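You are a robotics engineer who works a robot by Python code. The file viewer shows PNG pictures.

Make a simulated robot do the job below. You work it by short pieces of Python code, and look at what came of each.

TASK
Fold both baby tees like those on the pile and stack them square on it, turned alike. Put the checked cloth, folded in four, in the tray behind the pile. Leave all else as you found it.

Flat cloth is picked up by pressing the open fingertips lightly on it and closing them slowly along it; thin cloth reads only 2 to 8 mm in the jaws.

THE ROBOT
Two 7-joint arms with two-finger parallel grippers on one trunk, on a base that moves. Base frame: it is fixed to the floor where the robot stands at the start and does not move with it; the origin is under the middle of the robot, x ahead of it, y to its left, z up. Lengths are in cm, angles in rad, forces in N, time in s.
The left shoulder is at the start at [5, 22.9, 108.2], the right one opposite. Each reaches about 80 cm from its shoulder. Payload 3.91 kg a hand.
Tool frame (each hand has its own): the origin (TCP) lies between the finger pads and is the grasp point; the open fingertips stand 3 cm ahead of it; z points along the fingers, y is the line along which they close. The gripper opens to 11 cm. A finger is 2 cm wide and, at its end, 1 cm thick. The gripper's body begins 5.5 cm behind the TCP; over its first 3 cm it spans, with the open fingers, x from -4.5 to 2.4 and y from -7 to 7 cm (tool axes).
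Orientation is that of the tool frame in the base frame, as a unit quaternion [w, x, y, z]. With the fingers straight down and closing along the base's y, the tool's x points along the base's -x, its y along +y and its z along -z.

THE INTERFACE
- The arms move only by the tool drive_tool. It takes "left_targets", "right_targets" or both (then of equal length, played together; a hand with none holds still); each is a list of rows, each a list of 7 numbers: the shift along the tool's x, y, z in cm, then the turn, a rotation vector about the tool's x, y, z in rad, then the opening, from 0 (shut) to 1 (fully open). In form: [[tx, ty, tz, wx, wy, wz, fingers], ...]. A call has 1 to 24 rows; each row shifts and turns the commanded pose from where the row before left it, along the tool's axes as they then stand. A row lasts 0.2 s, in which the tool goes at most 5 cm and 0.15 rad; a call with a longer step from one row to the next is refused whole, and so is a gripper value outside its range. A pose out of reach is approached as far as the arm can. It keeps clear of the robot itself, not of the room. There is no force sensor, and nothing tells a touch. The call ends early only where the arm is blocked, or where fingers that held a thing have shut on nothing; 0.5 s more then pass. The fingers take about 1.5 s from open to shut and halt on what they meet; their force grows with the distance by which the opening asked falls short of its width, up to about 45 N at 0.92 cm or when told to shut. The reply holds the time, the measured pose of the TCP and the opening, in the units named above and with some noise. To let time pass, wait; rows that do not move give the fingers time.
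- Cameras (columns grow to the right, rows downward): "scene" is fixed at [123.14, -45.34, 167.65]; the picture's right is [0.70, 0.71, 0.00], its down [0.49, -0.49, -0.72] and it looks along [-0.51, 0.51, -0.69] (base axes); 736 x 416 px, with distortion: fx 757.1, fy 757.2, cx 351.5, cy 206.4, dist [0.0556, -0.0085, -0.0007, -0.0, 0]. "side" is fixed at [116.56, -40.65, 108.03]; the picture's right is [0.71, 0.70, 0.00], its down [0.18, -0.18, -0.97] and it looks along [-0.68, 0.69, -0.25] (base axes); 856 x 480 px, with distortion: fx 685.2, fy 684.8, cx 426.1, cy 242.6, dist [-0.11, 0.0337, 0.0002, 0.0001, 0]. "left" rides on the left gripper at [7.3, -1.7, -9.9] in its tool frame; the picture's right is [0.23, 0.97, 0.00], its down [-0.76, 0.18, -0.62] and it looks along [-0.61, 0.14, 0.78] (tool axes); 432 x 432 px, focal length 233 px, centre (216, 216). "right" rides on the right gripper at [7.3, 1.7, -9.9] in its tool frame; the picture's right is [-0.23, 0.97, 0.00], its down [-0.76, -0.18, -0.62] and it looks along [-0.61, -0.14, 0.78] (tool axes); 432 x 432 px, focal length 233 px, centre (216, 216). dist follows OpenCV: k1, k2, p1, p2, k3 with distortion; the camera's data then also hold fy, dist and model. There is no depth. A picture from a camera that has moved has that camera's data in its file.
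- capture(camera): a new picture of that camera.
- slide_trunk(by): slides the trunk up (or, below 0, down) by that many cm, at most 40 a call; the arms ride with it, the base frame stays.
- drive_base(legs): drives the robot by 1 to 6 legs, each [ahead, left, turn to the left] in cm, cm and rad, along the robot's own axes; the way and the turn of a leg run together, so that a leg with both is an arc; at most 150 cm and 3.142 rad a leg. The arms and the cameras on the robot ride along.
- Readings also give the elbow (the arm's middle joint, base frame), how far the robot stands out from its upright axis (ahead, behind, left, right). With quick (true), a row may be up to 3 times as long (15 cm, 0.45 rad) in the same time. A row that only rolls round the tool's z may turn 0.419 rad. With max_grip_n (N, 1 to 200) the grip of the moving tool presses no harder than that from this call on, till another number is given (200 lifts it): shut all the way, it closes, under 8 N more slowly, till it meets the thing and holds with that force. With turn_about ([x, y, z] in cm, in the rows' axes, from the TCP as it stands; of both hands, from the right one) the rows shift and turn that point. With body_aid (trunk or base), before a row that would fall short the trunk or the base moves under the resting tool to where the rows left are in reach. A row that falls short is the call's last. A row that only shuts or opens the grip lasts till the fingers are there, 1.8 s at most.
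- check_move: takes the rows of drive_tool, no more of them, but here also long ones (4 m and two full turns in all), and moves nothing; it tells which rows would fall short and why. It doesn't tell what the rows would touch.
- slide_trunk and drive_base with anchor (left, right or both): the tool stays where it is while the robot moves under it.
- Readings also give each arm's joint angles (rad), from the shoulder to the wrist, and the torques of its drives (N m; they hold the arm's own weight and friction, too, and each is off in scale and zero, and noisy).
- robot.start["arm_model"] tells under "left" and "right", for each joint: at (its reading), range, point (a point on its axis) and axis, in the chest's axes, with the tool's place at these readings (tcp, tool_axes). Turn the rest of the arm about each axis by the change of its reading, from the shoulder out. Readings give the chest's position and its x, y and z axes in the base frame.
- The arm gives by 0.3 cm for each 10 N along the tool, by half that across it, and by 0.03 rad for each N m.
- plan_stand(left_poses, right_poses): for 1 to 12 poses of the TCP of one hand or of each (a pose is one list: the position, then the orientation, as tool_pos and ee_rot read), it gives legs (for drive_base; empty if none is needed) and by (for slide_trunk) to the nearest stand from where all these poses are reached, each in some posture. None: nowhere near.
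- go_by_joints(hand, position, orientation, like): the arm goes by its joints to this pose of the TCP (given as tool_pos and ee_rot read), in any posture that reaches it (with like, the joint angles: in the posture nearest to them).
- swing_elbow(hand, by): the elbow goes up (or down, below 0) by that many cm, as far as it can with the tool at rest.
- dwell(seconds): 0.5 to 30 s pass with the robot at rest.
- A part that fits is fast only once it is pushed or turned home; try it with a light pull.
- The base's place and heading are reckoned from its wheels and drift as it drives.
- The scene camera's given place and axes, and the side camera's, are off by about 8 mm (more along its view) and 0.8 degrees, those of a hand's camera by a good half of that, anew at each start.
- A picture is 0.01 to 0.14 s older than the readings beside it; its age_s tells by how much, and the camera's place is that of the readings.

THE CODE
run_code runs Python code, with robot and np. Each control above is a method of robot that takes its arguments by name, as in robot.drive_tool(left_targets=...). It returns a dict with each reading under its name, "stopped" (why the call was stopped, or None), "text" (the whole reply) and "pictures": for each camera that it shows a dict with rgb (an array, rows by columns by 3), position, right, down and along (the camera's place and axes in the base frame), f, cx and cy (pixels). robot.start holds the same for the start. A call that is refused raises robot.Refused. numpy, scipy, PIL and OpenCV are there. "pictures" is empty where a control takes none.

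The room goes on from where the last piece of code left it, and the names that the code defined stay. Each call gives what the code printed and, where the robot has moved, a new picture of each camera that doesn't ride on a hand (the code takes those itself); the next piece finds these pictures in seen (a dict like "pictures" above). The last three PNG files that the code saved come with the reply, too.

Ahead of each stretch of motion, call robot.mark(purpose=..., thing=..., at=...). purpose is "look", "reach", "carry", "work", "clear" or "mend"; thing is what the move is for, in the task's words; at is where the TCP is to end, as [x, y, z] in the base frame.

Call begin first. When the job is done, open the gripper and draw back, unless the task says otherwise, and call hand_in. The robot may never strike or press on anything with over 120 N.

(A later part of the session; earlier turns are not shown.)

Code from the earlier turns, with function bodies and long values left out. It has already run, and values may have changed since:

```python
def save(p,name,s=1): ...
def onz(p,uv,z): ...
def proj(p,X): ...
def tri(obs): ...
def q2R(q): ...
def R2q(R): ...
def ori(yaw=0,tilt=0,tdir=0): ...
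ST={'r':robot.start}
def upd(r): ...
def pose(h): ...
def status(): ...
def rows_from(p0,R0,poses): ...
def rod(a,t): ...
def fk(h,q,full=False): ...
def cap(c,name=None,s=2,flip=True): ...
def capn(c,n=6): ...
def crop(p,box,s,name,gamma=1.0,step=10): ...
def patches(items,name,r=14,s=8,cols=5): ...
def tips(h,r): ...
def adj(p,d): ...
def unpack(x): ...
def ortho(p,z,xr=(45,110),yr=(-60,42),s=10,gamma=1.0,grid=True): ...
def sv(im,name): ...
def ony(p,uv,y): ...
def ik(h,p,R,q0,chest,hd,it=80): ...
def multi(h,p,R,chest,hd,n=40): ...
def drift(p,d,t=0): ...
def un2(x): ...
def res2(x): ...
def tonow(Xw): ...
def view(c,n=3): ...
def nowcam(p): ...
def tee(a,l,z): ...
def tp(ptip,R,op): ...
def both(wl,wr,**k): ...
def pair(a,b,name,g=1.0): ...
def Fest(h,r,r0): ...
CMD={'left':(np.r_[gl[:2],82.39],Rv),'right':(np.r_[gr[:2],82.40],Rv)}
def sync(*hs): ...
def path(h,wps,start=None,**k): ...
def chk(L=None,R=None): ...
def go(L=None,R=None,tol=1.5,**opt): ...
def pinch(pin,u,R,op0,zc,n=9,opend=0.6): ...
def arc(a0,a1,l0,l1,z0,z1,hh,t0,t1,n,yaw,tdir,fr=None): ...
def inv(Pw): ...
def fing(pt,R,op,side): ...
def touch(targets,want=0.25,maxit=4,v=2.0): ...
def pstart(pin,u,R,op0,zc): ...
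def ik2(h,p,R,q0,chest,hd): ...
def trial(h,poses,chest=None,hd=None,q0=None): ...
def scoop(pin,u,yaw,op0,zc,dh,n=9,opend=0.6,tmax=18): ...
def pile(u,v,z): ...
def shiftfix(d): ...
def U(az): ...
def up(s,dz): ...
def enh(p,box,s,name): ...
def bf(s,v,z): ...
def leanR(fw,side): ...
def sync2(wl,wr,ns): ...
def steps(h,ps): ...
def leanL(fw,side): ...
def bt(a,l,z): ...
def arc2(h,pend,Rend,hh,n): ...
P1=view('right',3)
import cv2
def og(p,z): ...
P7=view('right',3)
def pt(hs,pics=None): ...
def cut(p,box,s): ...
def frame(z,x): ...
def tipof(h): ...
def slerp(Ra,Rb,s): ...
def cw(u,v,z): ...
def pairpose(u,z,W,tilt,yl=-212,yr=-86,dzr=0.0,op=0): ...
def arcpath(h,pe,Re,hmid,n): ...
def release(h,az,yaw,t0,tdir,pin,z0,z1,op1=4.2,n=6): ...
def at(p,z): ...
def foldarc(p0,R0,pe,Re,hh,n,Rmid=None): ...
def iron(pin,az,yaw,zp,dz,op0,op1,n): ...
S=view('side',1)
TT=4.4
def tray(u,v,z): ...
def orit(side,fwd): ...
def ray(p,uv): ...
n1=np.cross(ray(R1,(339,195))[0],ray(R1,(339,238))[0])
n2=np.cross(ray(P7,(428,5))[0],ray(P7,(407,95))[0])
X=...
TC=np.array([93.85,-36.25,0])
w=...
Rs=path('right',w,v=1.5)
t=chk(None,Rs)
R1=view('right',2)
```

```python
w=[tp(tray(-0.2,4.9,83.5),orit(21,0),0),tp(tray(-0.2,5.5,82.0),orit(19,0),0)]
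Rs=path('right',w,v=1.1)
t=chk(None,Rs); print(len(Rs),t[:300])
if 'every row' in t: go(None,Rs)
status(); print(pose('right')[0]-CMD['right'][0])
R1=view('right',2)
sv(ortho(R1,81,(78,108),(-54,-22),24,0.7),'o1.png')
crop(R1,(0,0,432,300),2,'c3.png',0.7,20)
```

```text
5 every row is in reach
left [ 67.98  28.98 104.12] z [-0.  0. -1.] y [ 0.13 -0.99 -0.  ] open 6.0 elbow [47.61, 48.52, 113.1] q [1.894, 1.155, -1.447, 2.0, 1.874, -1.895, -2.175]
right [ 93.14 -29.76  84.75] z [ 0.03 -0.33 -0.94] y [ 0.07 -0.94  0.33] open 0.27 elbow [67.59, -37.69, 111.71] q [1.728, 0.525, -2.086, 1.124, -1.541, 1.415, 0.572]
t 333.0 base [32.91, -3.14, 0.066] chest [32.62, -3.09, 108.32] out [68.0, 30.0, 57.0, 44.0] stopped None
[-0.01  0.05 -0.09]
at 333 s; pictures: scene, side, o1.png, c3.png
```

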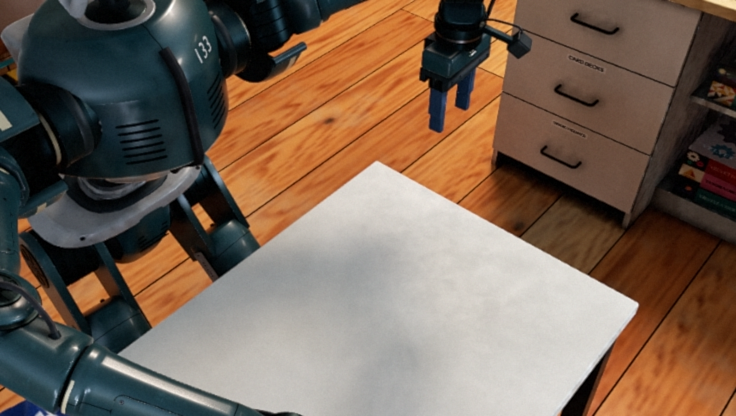

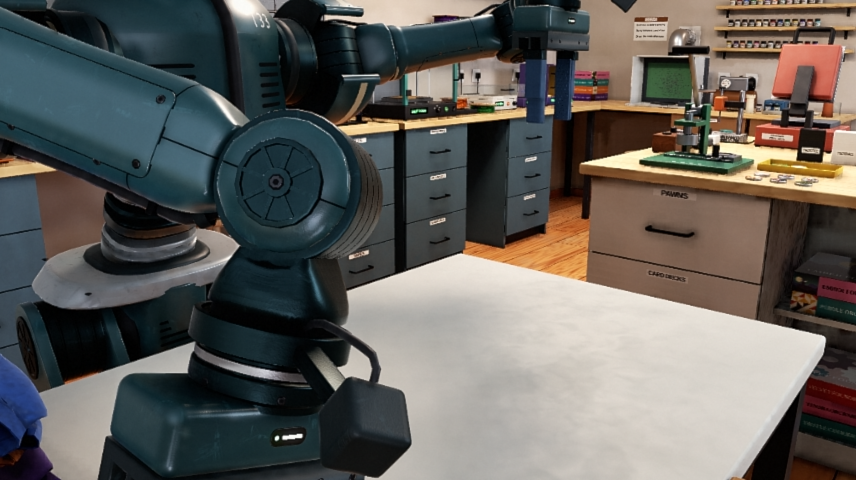

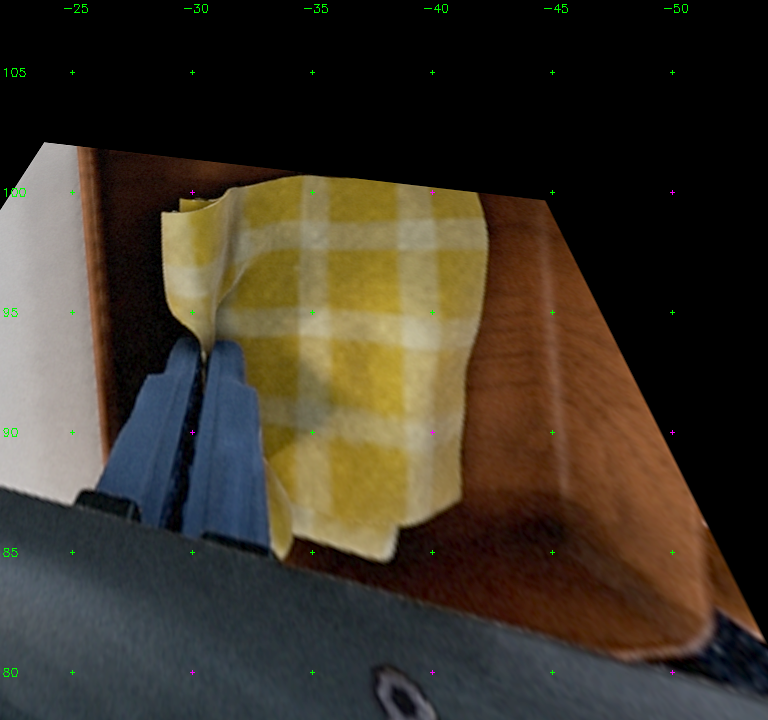

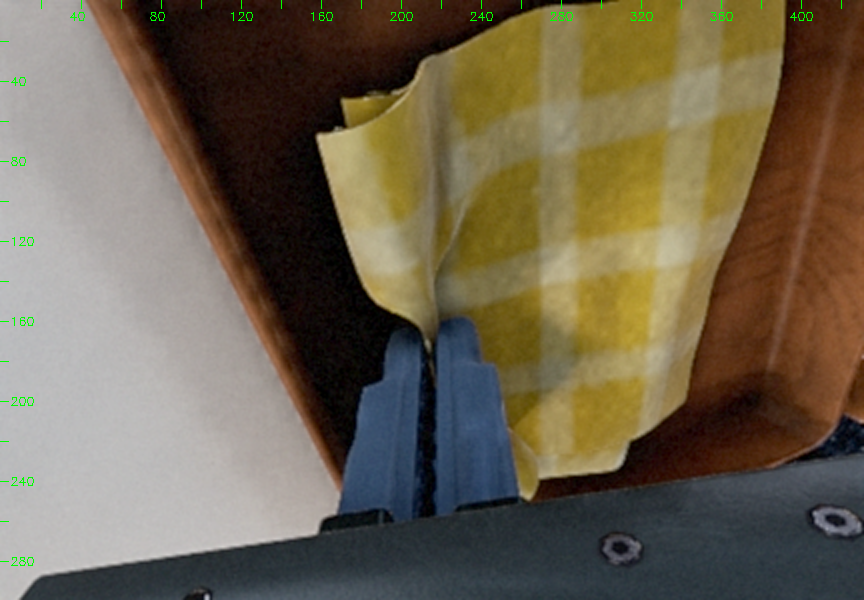

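```python
robot.mark(purpose='clear',thing='checked cloth',at=[round(float(x),1) for x in tp(tray(-1,1.5,97),orit(0,6),3)[0]])
Rs=[tp(tray(-0.2,5.5,82.05),orit(15,0),1.0),tp(tray(-0.2,5.45,82.2),orit(11,0),1.8),tp(tray(-0.2,5.4,82.5),orit(8,0),2.4),tp(tray(-0.2,5.4,83.2),orit(7,0),2.6)]
Rs+=path('right',[tp(tray(-0.2,5.5,87),orit(5,0),2.6),tp(tray(-1,1.5,97),orit(0,6),5)],start=Rs[-1][:2],g0=Rs[-1][2],v=2.4)
t=chk(None,Rs); print(len(Rs),t[:300])
if 'every row' in t: go(None,Rs)
status()
R2=view('right',3)
sv(ortho(R2,81,(78,108),(-52,-20),24,0.7),'o1.png')
crop(R2,(60,0,360,260),3,'c3.png',0.7,20)
```

```text
12 every row is in reach
left [ 67.98  28.99 104.11] z [-0.  0. -1.] y [ 0.13 -0.99 -0.  ] open 6.0 elbow [47.61, 48.52, 113.1] q [1.894, 1.155, -1.447, 2.0, 1.874, -1.895, -2.175]
right [ 92.42 -34.85  99.92] z [ 0.11  0.01 -0.99] y [ 0.08 -1.   -0.  ] open 5.04 elbow [62.11, -44.92, 116.51] q [1.963, 0.799, -1.908, 1.168, -1.337, 1.529, 0.321]
t 336.1 base [32.91, -3.14, 0.066] chest [32.62, -3.08, 108.31] out [66.0, 30.0, 57.0, 51.0] stopped None
at 336 s; pictures: scene, side, o1.png, c3.png
```

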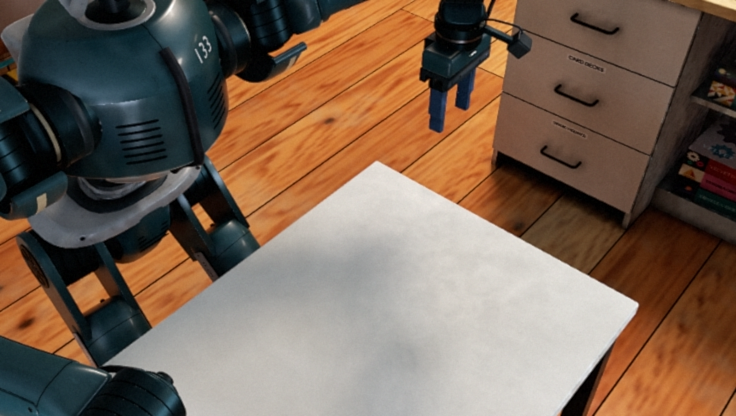

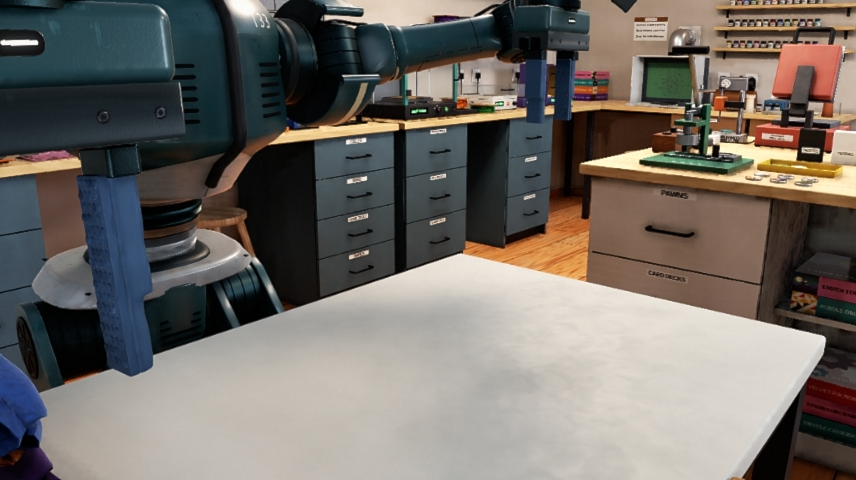

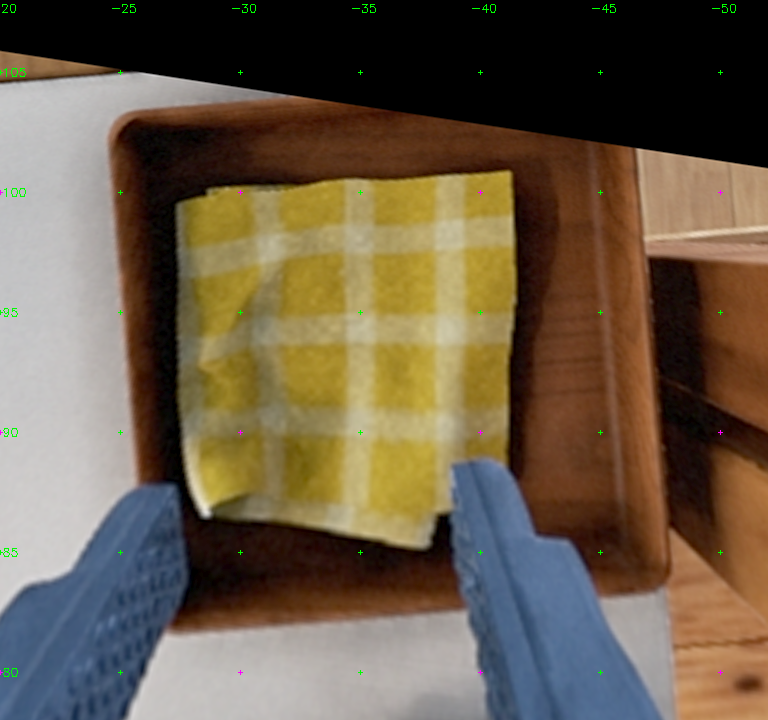

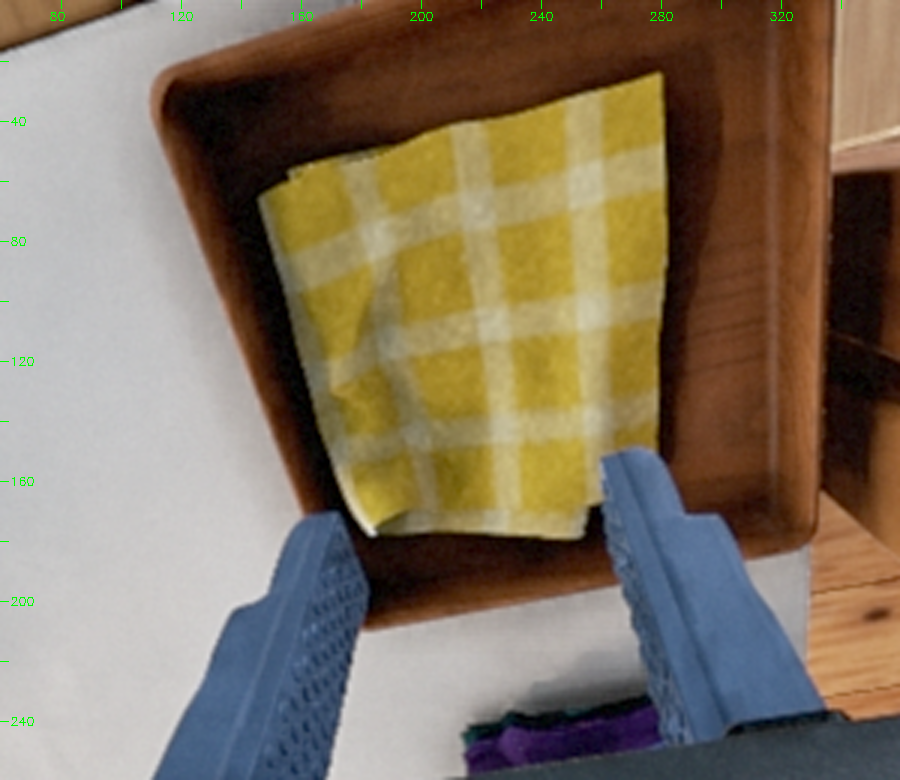

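```python
robot.mark(purpose='mend',thing='checked cloth',at=[round(float(x),1) for x in tp(tray(-0.5,5,81),orit(0,0),5)[0]])
Rs=path('right',[tp(tray(-0.6,5.0,88),orit(0,0),5)],v=2.2)
go(None,Rs)
status()
R3=view('right',4)
sv(ortho(R3,81.5,(80,104),(-48,-22),30,0.7),'o1.png')
crop(R3,(60,0,400,260),2.7,'c3.png',0.7,20)
zs=np.arange(79.5,85.6,0.2)
def og(p,z): return cv2.GaussianBlur(ortho(p,z,(82,104),(-46,-24),12,1.0,False).astype(np.float32)[...,2],(0,0),1.2)
pts={'f1':(97.6,-31),'f2':(98,-35),'f3':(98.2,-38.6),'m1':(94.2,-31.2),'m2':(94.2,-35),'m3':(94.2,-38.6),'fold_f':(97,-28.7),'fold_m':(93.3,-28.9),'n2':(90.3,-35),'end':(96,-41)}
res={k:[] for k in pts}
for z in zs:
    a=og(R2,z); b=og(R3,z)
    for k,(x,y) in pts.items():
        r=int((104-x)*12); c=int((-24-y)*12)
        A=a[r-16:r+16,c-16:c+16]; B=b[r-16:r+16,c-16:c+16]
        A=A-A.mean(); B=B-B.mean()
        res[k].append((A*B).sum()/np.sqrt((A*A).sum()*(B*B).sum()+1e-6))
for k in pts: print(k,round(zs[np.argmax(res[k])],1),round(max(res[k]),2))
print(R2['position'],R3['position'])
```

```text
left [ 67.98  28.98 104.13] z [-0.  0. -1.] y [ 0.13 -0.99 -0.  ] open 6.0 elbow [47.6, 48.51, 113.0] q [1.894, 1.155, -1.445, 2.0, 1.874, -1.895, -2.175]
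right [ 92.88 -31.28  90.88] z [ 0.  0. -1.] y [ 0.08 -1.   -0.  ] open 5.04 elbow [64.98, -42.21, 113.29] q [1.805, 0.691, -1.962, 1.112, -1.3, 1.436, 0.356]
t 337.7 base [32.91, -3.14, 0.066] chest [32.61, -3.09, 108.25] out [68.0, 30.0, 57.0, 48.0] stopped None
f1 81.5 1.0
f2 80.9 1.0
f3 81.5 0.98
m1 81.3 0.98
m2 80.7 1.0
m3 81.7 0.99
fold_f 82.1 0.98
fold_m 82.7 0.97
n2 79.9 0.78
end 81.7 0.98
[ 98.21 -35.7  110.  ] [ 99.67 -32.04 100.31]
at 338 s; pictures: scene, side, o1.png, c3.png
```

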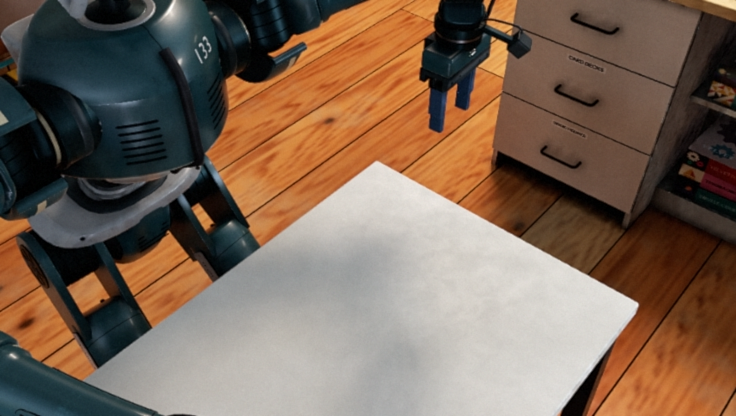

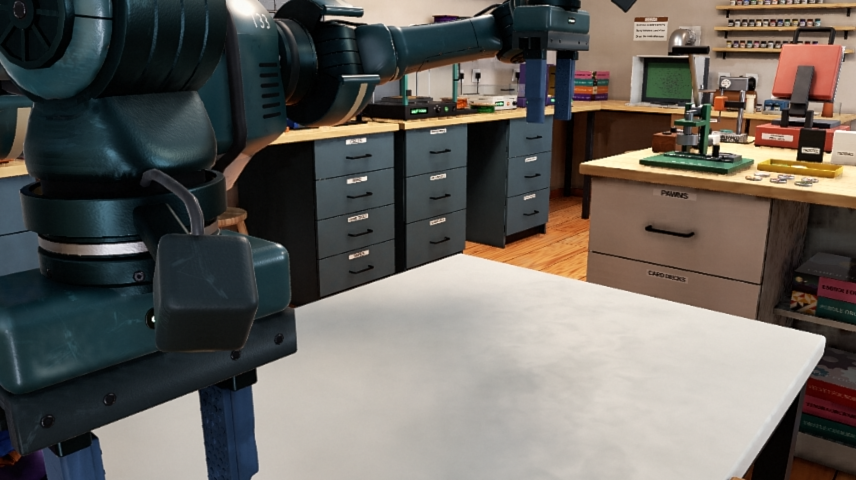

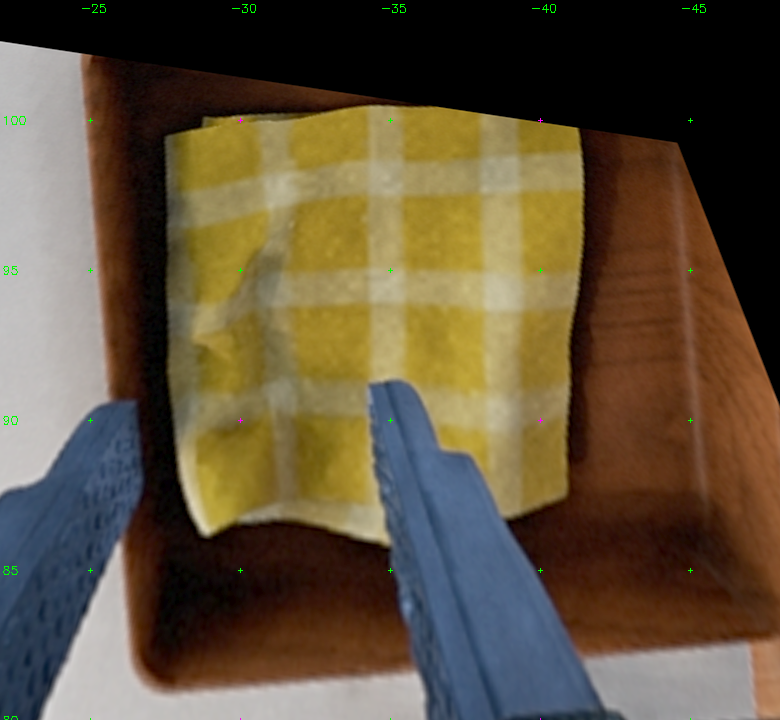

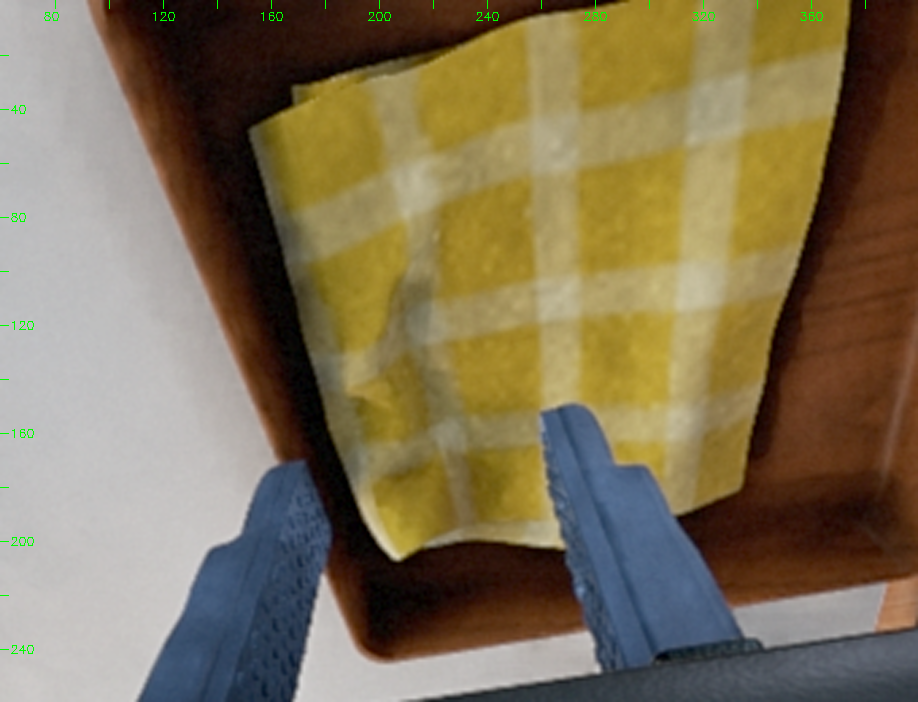

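```python
Rv=ori(-177.5)
def fp(yo,z,op,x=93.3): # yo: centre of the outer (left) fingertip
    return tp(np.array([x+0.04*(-28-yo),yo-(op/2+0.5),z]),Rv,op)
Rs=path('right',[fp(-27.95,83.2,4.0)],v=1.8)+[fp(-28.0,82.6,4.0),fp(-28.35,82.1,4.0),fp(-28.8,81.7,4.0),fp(-29.3,81.35,4.0),fp(-29.6,81.1,4.0)]
go(None,Rs)
status(); print(pose('right')[0]-CMD['right'][0],tips('right',ST['r']))
R4=view('right',2)
sv(ortho(R4,81.5,(80,104),(-48,-22),30,0.7),'o1.png')
crop(R4,(60,0,400,260),2.7,'c3.png',0.7,20)
```

```text
left [ 67.97  28.99 104.11] z [-0.  0. -1.] y [ 0.13 -0.99 -0.  ] open 6.0 elbow [47.6, 48.51, 113.0] q [1.894, 1.155, -1.445, 2.0, 1.874, -1.895, -2.175]
right [ 93.38 -32.12  84.02] z [ 0.  0. -1.] y [ 0.05 -1.   -0.  ] open 4.14 elbow [65.7, -41.69, 110.01] q [1.67, 0.675, -1.97, 1.051, -1.328, 1.318, 0.353]
t 340.1 base [32.91, -3.14, 0.066] chest [32.61, -3.08, 108.25] out [69.0, 30.0, 57.0, 48.0] stopped None
[ 0.02 -0.02 -0.08] [[ 93.27 -29.55  81.03]
 [ 93.5  -34.68  81.01]]
at 340 s; pictures: scene, side, o1.png, c3.png
```

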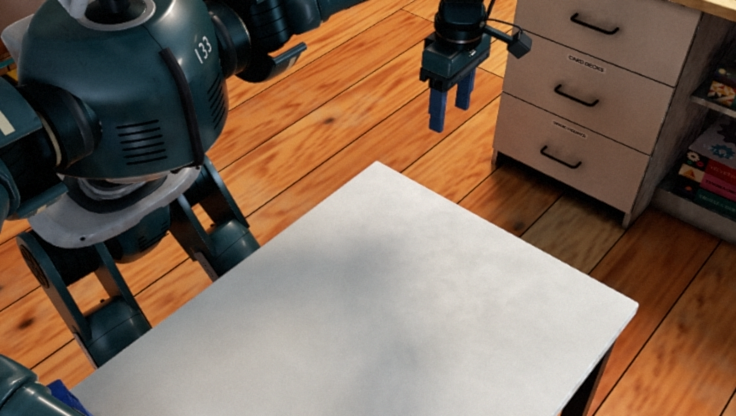

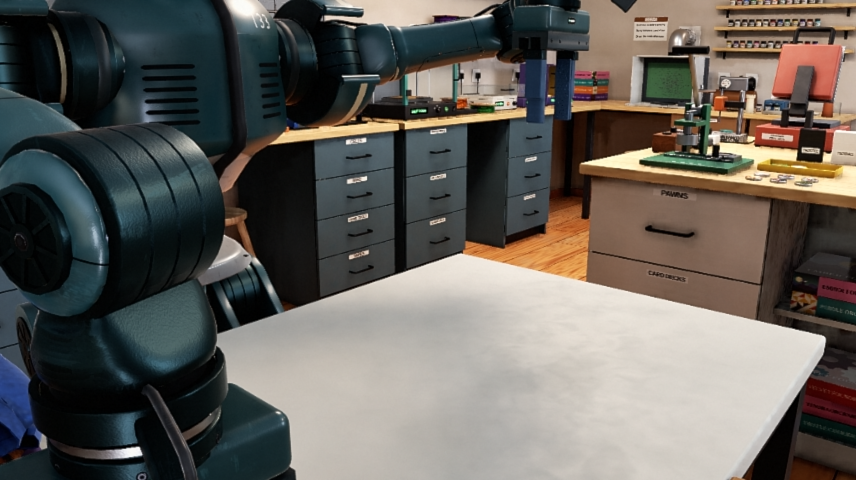

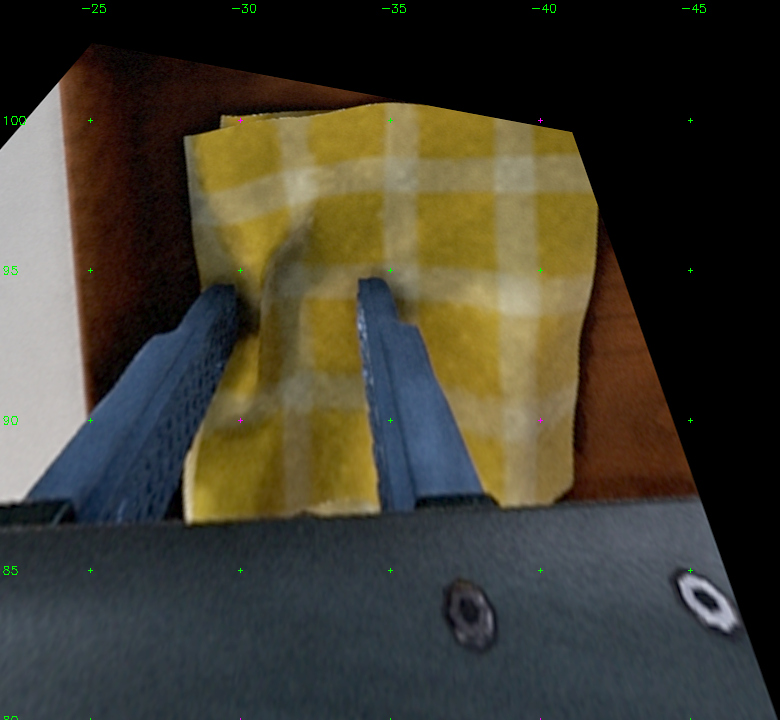

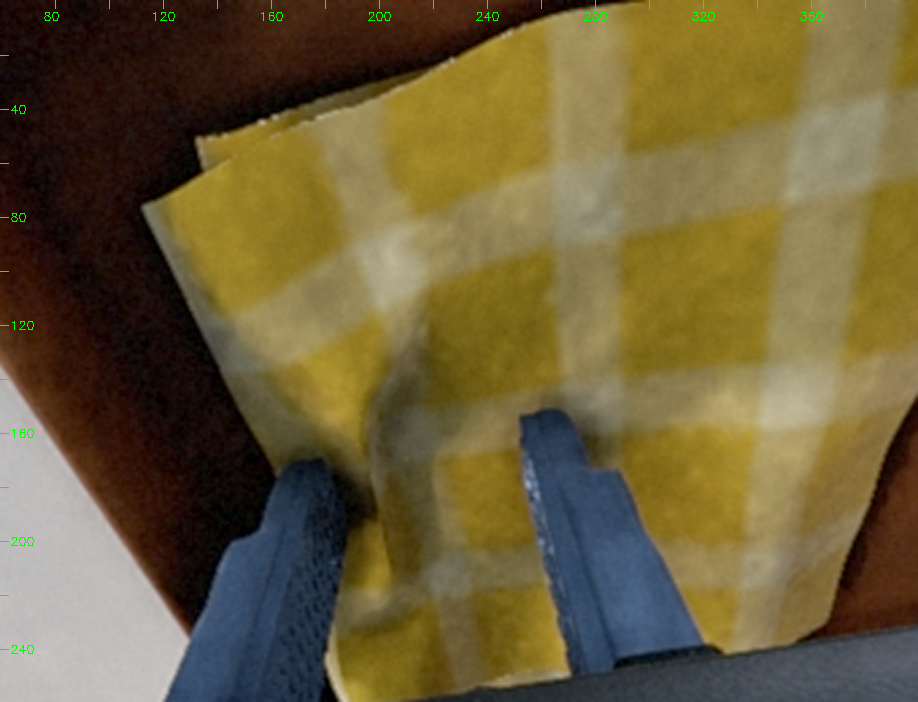

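```python
Rs=[fp(-29.7,80.8,4.0),fp(-29.95,80.6,4.0)]
go(None,Rs)
d=pose('right')[0]-CMD['right'][0]; print(d)
z=80.6 if d[2]>0.03 else 80.4
Rs=[fp(-30.2,z,4.0),fp(-30.7,z,4.0),fp(-31.1,z,4.0),fp(-31.3,z,4.0)]
go(None,Rs)
d=pose('right')[0]-CMD['right'][0]; print(z,d)
Rs=[fp(-31.3,81.8,4.0),fp(-30.6,83.0,4.2),fp(-29.2,83.2,4.4),fp(-28.5,82.6,4.4)]
go(None,Rs)
status()
R4=view('right',2)
sv(ortho(R4,81.3,(80,104),(-48,-22),30,0.7),'o1.png')
crop(R4,(60,0,400,260),2.7,'c3.png',0.7,20)
```

```text
[0.03 0.01 0.15]
80.6 [0.04 0.12 0.13]
left [ 67.99  28.98 104.12] z [-0.  0. -1.] y [ 0.13 -0.99 -0.  ] open 6.0 elbow [47.6, 48.51, 113.0] q [1.894, 1.155, -1.445, 2.0, 1.874, -1.897, -2.175]
right [ 93.35 -31.1   85.52] z [ 0.    0.01 -1.  ] y [ 0.05 -1.   -0.01] open 4.44 elbow [65.81, -41.59, 110.59] q [1.693, 0.67, -1.953, 1.07, -1.332, 1.347, 0.379]
t 343.5 base [32.91, -3.14, 0.066] chest [32.63, -3.08, 108.25] out [69.0, 30.0, 57.0, 48.0] stopped None
at 344 s; pictures: scene, side, o1.png, c3.png
```

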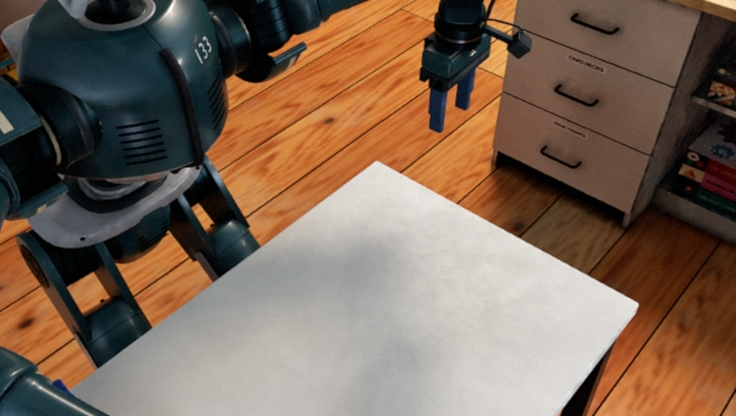

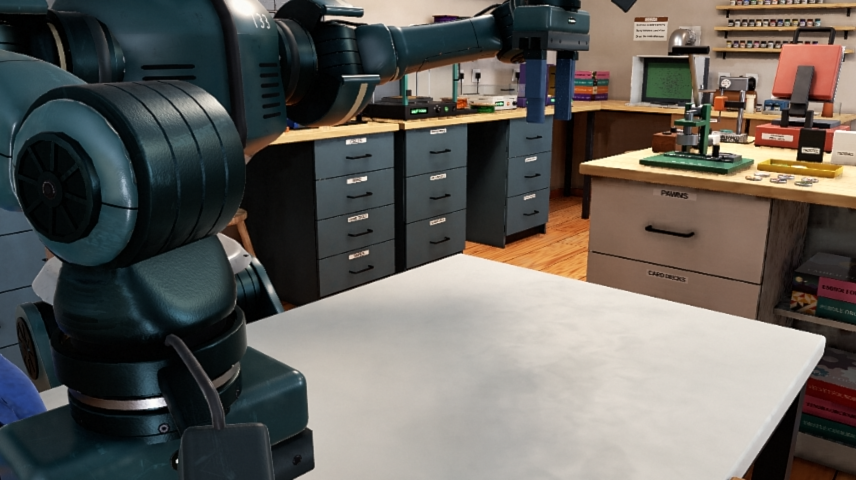

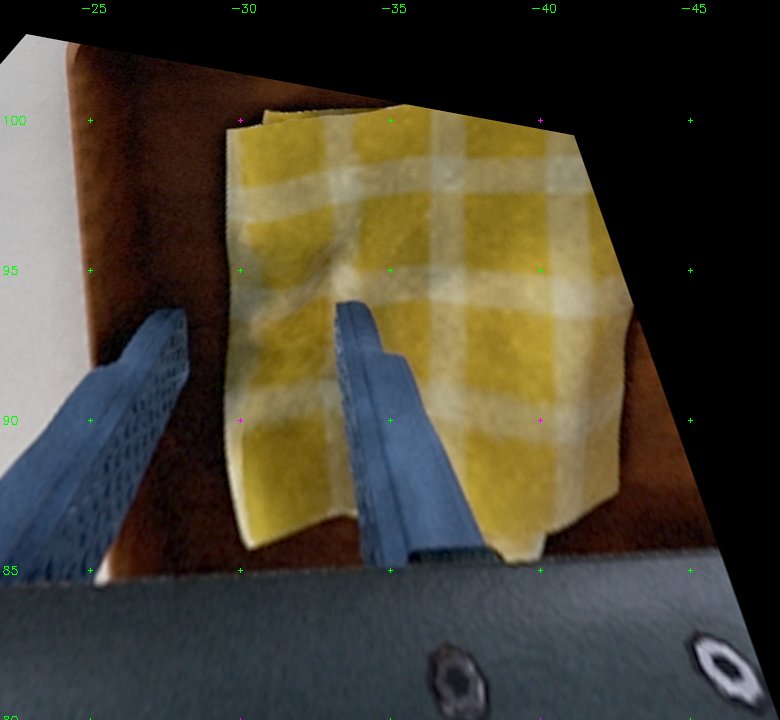

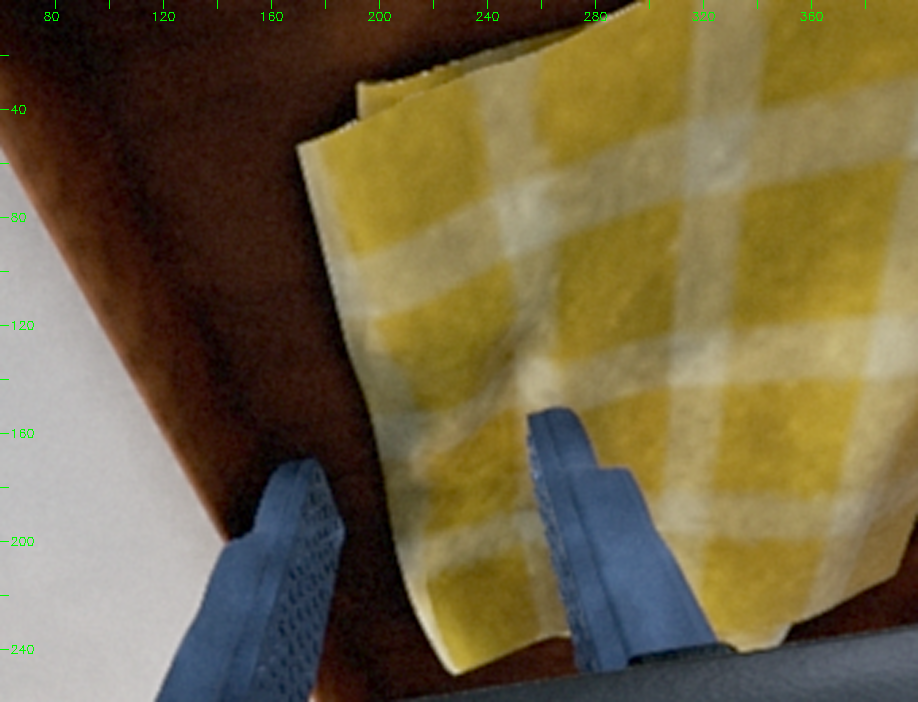

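```python
pinT=np.array([93.4,-33.8])
stT,rowsT=scoop(pinT,U(92.5),-177.5,4.3,80.6,0.22)
Rs=path('right',[up(stT,0.4)],v=1.0)+[stT]
t=chk(None,Rs+rowsT); print(t[:100])
go(None,Rs+rowsT+[rowsT[-1]],max_grip_n=30)
status(); print(pose('right')[0]-CMD['right'][0])
R5=view('right',2)
crop(R5,(60,0,400,260),2.7,'c2.png',0.7,20)
c0=tipof('right')
w=[tp(c0+np.array([0,-0.5,3.2]),orit(5,0),0),tp(c0+np.array([0,-2.6,9]),orit(2,2),0),tp(tray(-0.5,-0.8,95.2),orit(0,4),0)]
Rs=path('right',w,v=2.0)
t=chk(None,Rs); print(len(Rs),t[:100])
if ST['r'] and 'every row' in t: go(None,Rs,max_grip_n=45)
status()
R6=view('right',2); S=view('side',1)
crop(R6,(60,0,400,260),2.7,'c3.png',0.7,20)
```

```text
every row is in reach
left [ 67.96  28.99 104.12] z [-0.  0. -1.] y [ 0.13 -0.99 -0.  ] open 6.0 elbow [47.6, 48.51, 113.0] q [1.894, 1.155, -1.445, 2.0, 1.874, -1.895, -2.175]
right [ 93.34 -33.07  83.54] z [ 0.01 -0.13 -0.99] y [ 0.05 -0.99  0.13] open 0.93 elbow [66.11, -41.01, 110.2] q [1.682, 0.648, -2.014, 1.072, -1.435, 1.337, 0.422]
t 347.6 base [32.91, -3.14, 0.066] chest [32.6, -3.08, 108.25] out [68.0, 30.0, 57.0, 47.0] stopped None
[-0.03  0.02  0.01]
9 every row is in reach
left [ 67.99  28.99 104.11] z [-0.  0. -1.] y [ 0.13 -0.99 -0.  ] open 6.0 elbow [47.6, 48.51, 113.0] q [1.894, 1.155, -1.445, 2.0, 1.874, -1.895, -2.175]
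right [ 93.2  -37.12  98.06] z [ 0.07  0.   -1.  ] y [ 0.08 -1.    0.  ] open 0.33 elbow [62.79, -44.51, 115.61] q [1.92, 0.782, -1.927, 1.061, -1.323, 1.534, 0.234]
t 349.9 base [32.91, -3.14, 0.066] chest [32.63, -3.09, 108.27] out [67.0, 30.0, 57.0, 50.0] stopped None
at 350 s; pictures: scene, side, c2.png, c3.png
```

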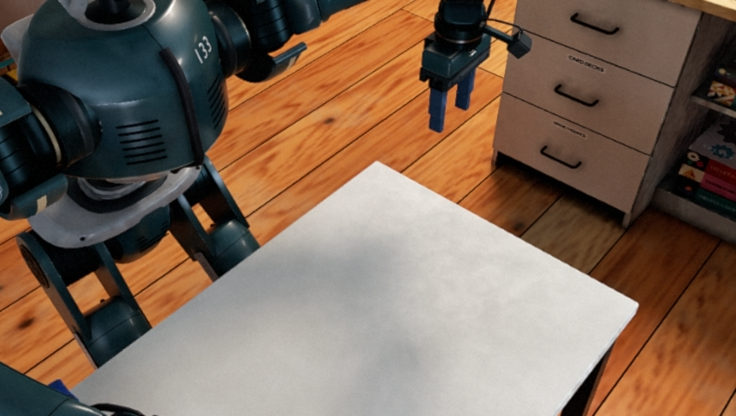

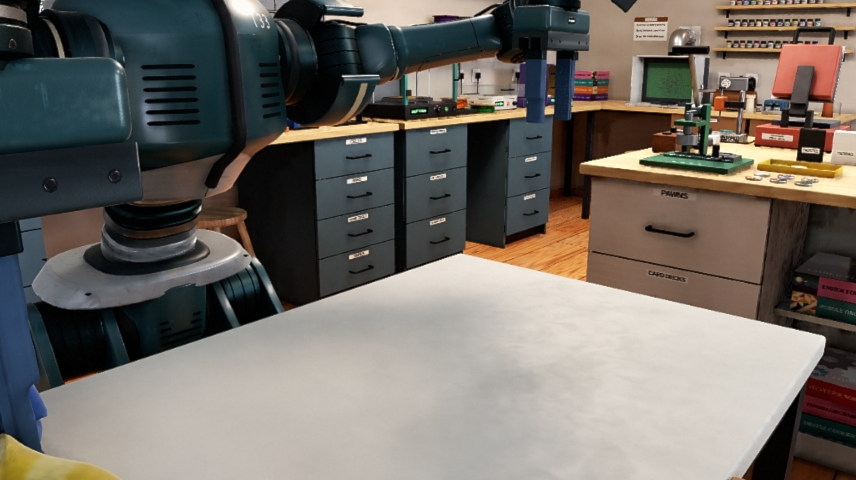

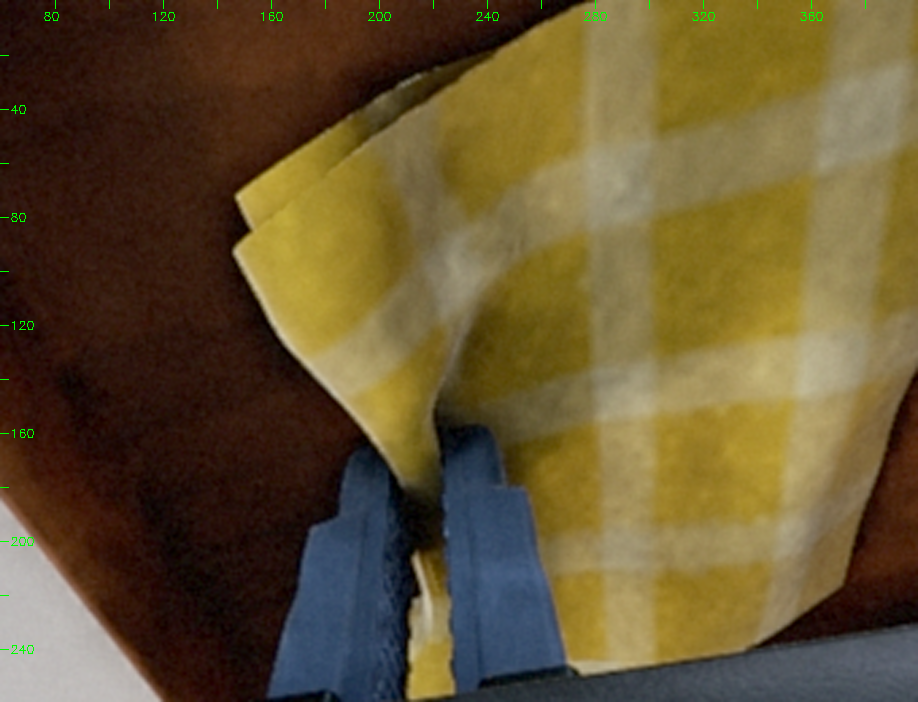

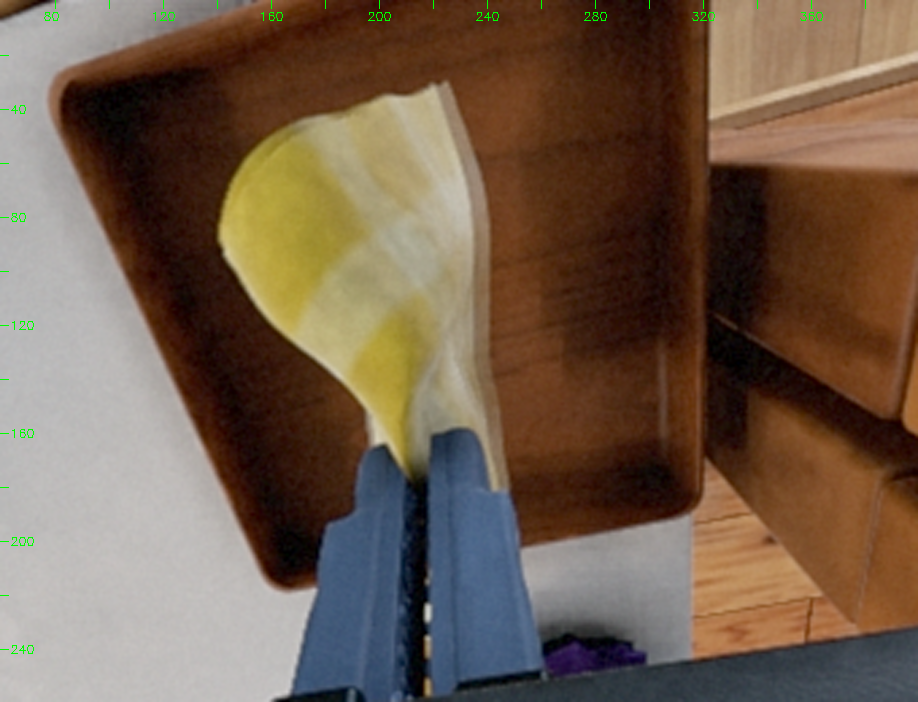

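```python
def oq(t,yaw=TT-270): return ori(yaw,t,TT)
robot.mark(purpose='mend',thing='checked cloth',at=[round(float(x),1) for x in tp(tray(-5,0,82.2),oq(19),0)[0]])
w=[tp(tray(-0.2,-0.4,98.3),oq(6,TT-195),0),tp(tray(2,0,98.3),oq(14),0)]
Rs=path('right',w,v=2.0,w=0.12)
w2=[tp(tray(3.2,0,95),oq(17),0),tp(tray(4.6,0,92.2),oq(20),0),tp(tray(2.2,0,91.2),oq(22),0),tp(tray(-0.8,0,89.4),oq(23),0),tp(tray(-3.2,0,86.6),oq(23),0),tp(tray(-5.2,0,82.3),oq(19),0)]
Rs2=path('right',w2,start=Rs[-1][:2],g0=0,v=1.5)
t=chk(None,Rs+w2); print(len(Rs),t[:300]); trial('right',Rs[3::4]+w2)
if 'every row' in t: go(None,Rs)
status()
R6=view('right',2); S=view('side',2)
crop(R6,(0,0,432,300),2.2,'c3.png',0.7,20)
sv(ortho(R6,84.3,(78,108),(-52,-20),24,0.7),'o1.png')
```

```text
15 every row is in reach
right [ 93.5 -36.6 101.3] err 0.0 margin 0.39 [ 1.88  0.79 -1.73  1.05 -1.43  1.62  0.64] elb [ 63. -45. 115.]
right [ 94.1 -36.5 101.3] err 0.0 margin 0.43 [ 1.86  0.8  -1.69  1.07 -1.46  1.58  1.1 ] elb [ 63. -45. 115.]
right [ 94.7 -36.3 101.2] err 0.0 margin 0.47 [ 1.84  0.82 -1.66  1.1  -1.49  1.54  1.57] elb [ 62. -45. 114.]
right [ 96.2 -36.1  97.9] err 0.0 margin 0.59 [ 1.74  0.84 -1.6   1.16 -1.59  1.42  1.88] elb [ 62. -46. 112.]
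right [ 97.4 -36.   95. ] err 0.0 margin 0.68 [ 1.65  0.84 -1.56  1.17 -1.66  1.33  1.89] elb [ 63. -46. 110.]
right [ 94.9 -36.2  94. ] err 0.0 margin 0.71 [ 1.6   0.95 -1.51  1.35 -1.72  1.3   1.98] elb [ 60. -48. 109.]
right [ 91.9 -36.4  92.2] err 0.0 margin 0.73 [ 1.53  1.06 -1.46  1.53 -1.78  1.28  2.05] elb [ 58. -51. 108.]
right [ 89.5 -36.6  89.4] err 0.0 margin 0.76 [ 1.41  1.13 -1.41  1.64 -1.83  1.24  2.1 ] elb [ 56. -52. 106.]
right [ 87.7 -36.7  85.1] err 0.0 margin 0.77 [ 1.31  1.14 -1.39  1.65 -1.85  1.23  2.1 ] elb [ 55. -52. 105.]
left [ 67.97  28.97 104.12] z [-0.  0. -1.] y [ 0.13 -0.99 -0.  ] open 6.0 elbow [47.6, 48.51, 113.0] q [1.894, 1.155, -1.445, 2.0, 1.874, -1.895, -2.175]
right [ 95.08 -36.21 101.1 ] z [ 0.25  0.02 -0.97] y [-0.97 -0.08 -0.25] open 0.33 elbow [61.71, -45.1, 117.3] q [2.012, 0.801, -1.981, 1.136, -1.326, 1.382, 1.845]
t 353.9 base [32.91, -3.14, 0.066] chest [32.61, -3.1, 108.25] out [64.0, 30.0, 57.0, 51.0] stopped None
at 354 s; pictures: scene, side, c3.png, o1.png
```

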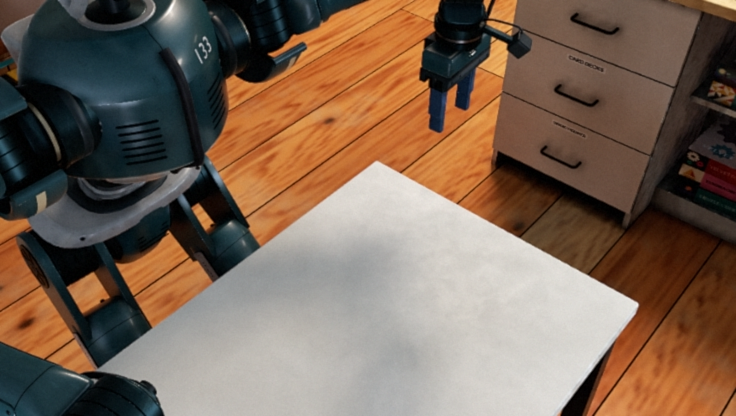

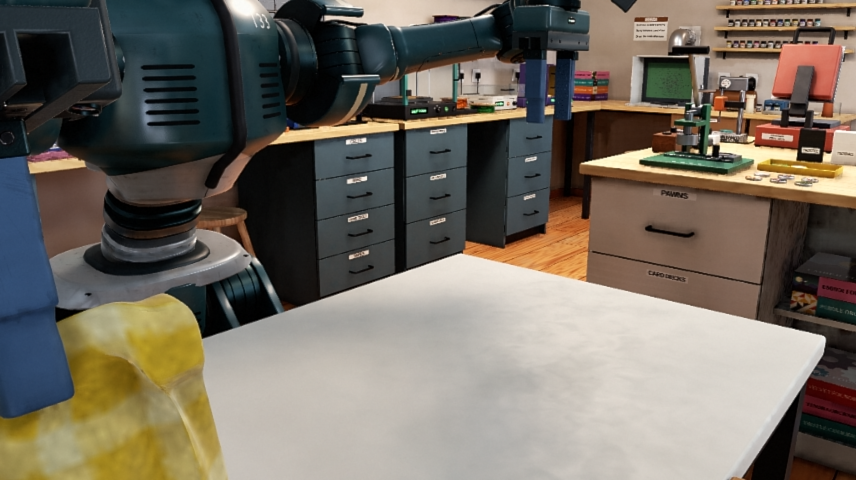

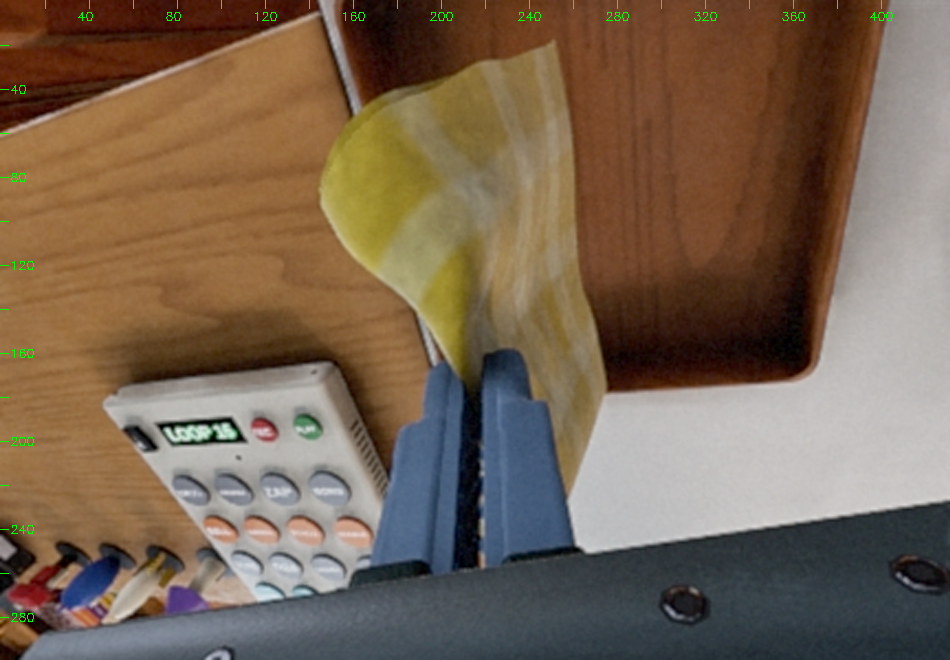

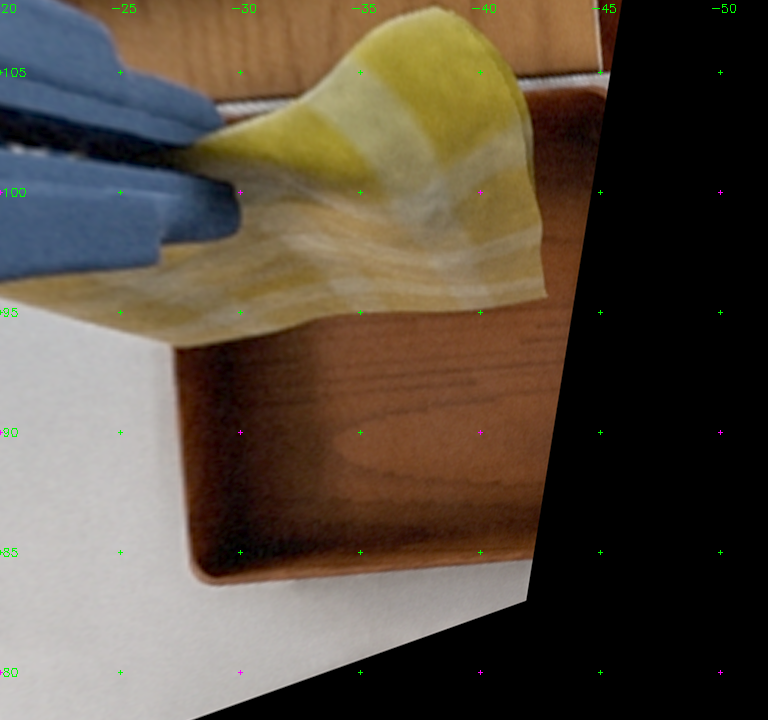

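```python
w2=[tp(tray(3.0,-0.2,95.3),oq(30),0),tp(tray(5.0,-0.2,92.6),oq(40),0),tp(tray(2.8,-0.2,91.3),oq(40),0),tp(tray(0.3,-0.2,90.1),oq(38),0),tp(tray(-2.0,-0.2,88.3),oq(34),0)]
Rs=path('right',w2,v=1.5,w=0.1)
for r in Rs: print(np.round(r[0]+3*r[1].apply([0,0,1])-TC,1),end=' ')
t=chk(None,Rs); print(len(Rs),t[:300]); trial('right',w2)
if 'every row' in t: go(None,Rs)
status()
R7=view('right',2)
crop(R7,(0,0,432,300),2.2,'c3.png',0.7,20)
sv(ortho(R7,80.5,(78,108),(-52,-20),24,0.7),'o1.png')
```

```text
[ 2.2  0.1 97.8] [ 2.5  0.1 96.8] [ 2.9  0.1 95.7] [ 3.5  0.1 94.7] [ 4.3  0.1 93.6] [ 4.5  0.1 92.6] [ 3.6  0.1 91.8] [ 2.4 -0.  91.1] [ 1.1 -0.1 90.5] [-0.2 -0.2 89.7] [-1.4 -0.3 88.8] [-2.  -0.4 88.3] 12 every row is in reach
right [ 95.4 -36.3  97.9] err 0.0 margin 0.78 [ 1.67  1.01 -1.53  1.44 -1.75  1.23  2.02] elb [ 59. -50. 110.]
right [ 96.9 -36.2  94.9] err 0.0 margin 0.90 [ 1.46  1.05 -1.38  1.51 -1.96  1.04  2.09] elb [ 58. -50. 107.]
right [ 94.7 -36.4  93.6] err 0.0 margin 0.85 [ 1.36  1.11 -1.29  1.62 -2.01  1.05  2.13] elb [ 56. -51. 106.]
right [ 92.3 -36.6  92.5] err 0.0 margin 0.81 [ 1.29  1.16 -1.24  1.7  -2.02  1.09  2.15] elb [ 55. -52. 105.]
right [ 90.2 -36.7  90.8] err 0.0 margin 0.77 [ 1.25  1.19 -1.22  1.75 -1.99  1.13  2.15] elb [ 54. -53. 105.]
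left [ 67.97  28.98 104.11] z [-0.  0. -1.] y [ 0.13 -0.99 -0.  ] open 6.0 elbow [47.61, 48.5, 113.09] q [1.894, 1.155, -1.447, 2.0, 1.874, -1.895, -2.175]
right [ 90.12 -36.73  90.61] z [ 0.56  0.04 -0.83] y [-0.83 -0.07 -0.56] open 0.33 elbow [54.2, -52.41, 112.71] q [1.97, 1.166, -2.136, 1.752, -1.826, 0.86, 2.264]
t 357.1 base [32.91, -3.14, 0.066] chest [32.61, -3.1, 108.29] out [58.0, 30.0, 57.0, 58.0] stopped None
at 357 s; pictures: scene, side, c3.png, o1.png
```

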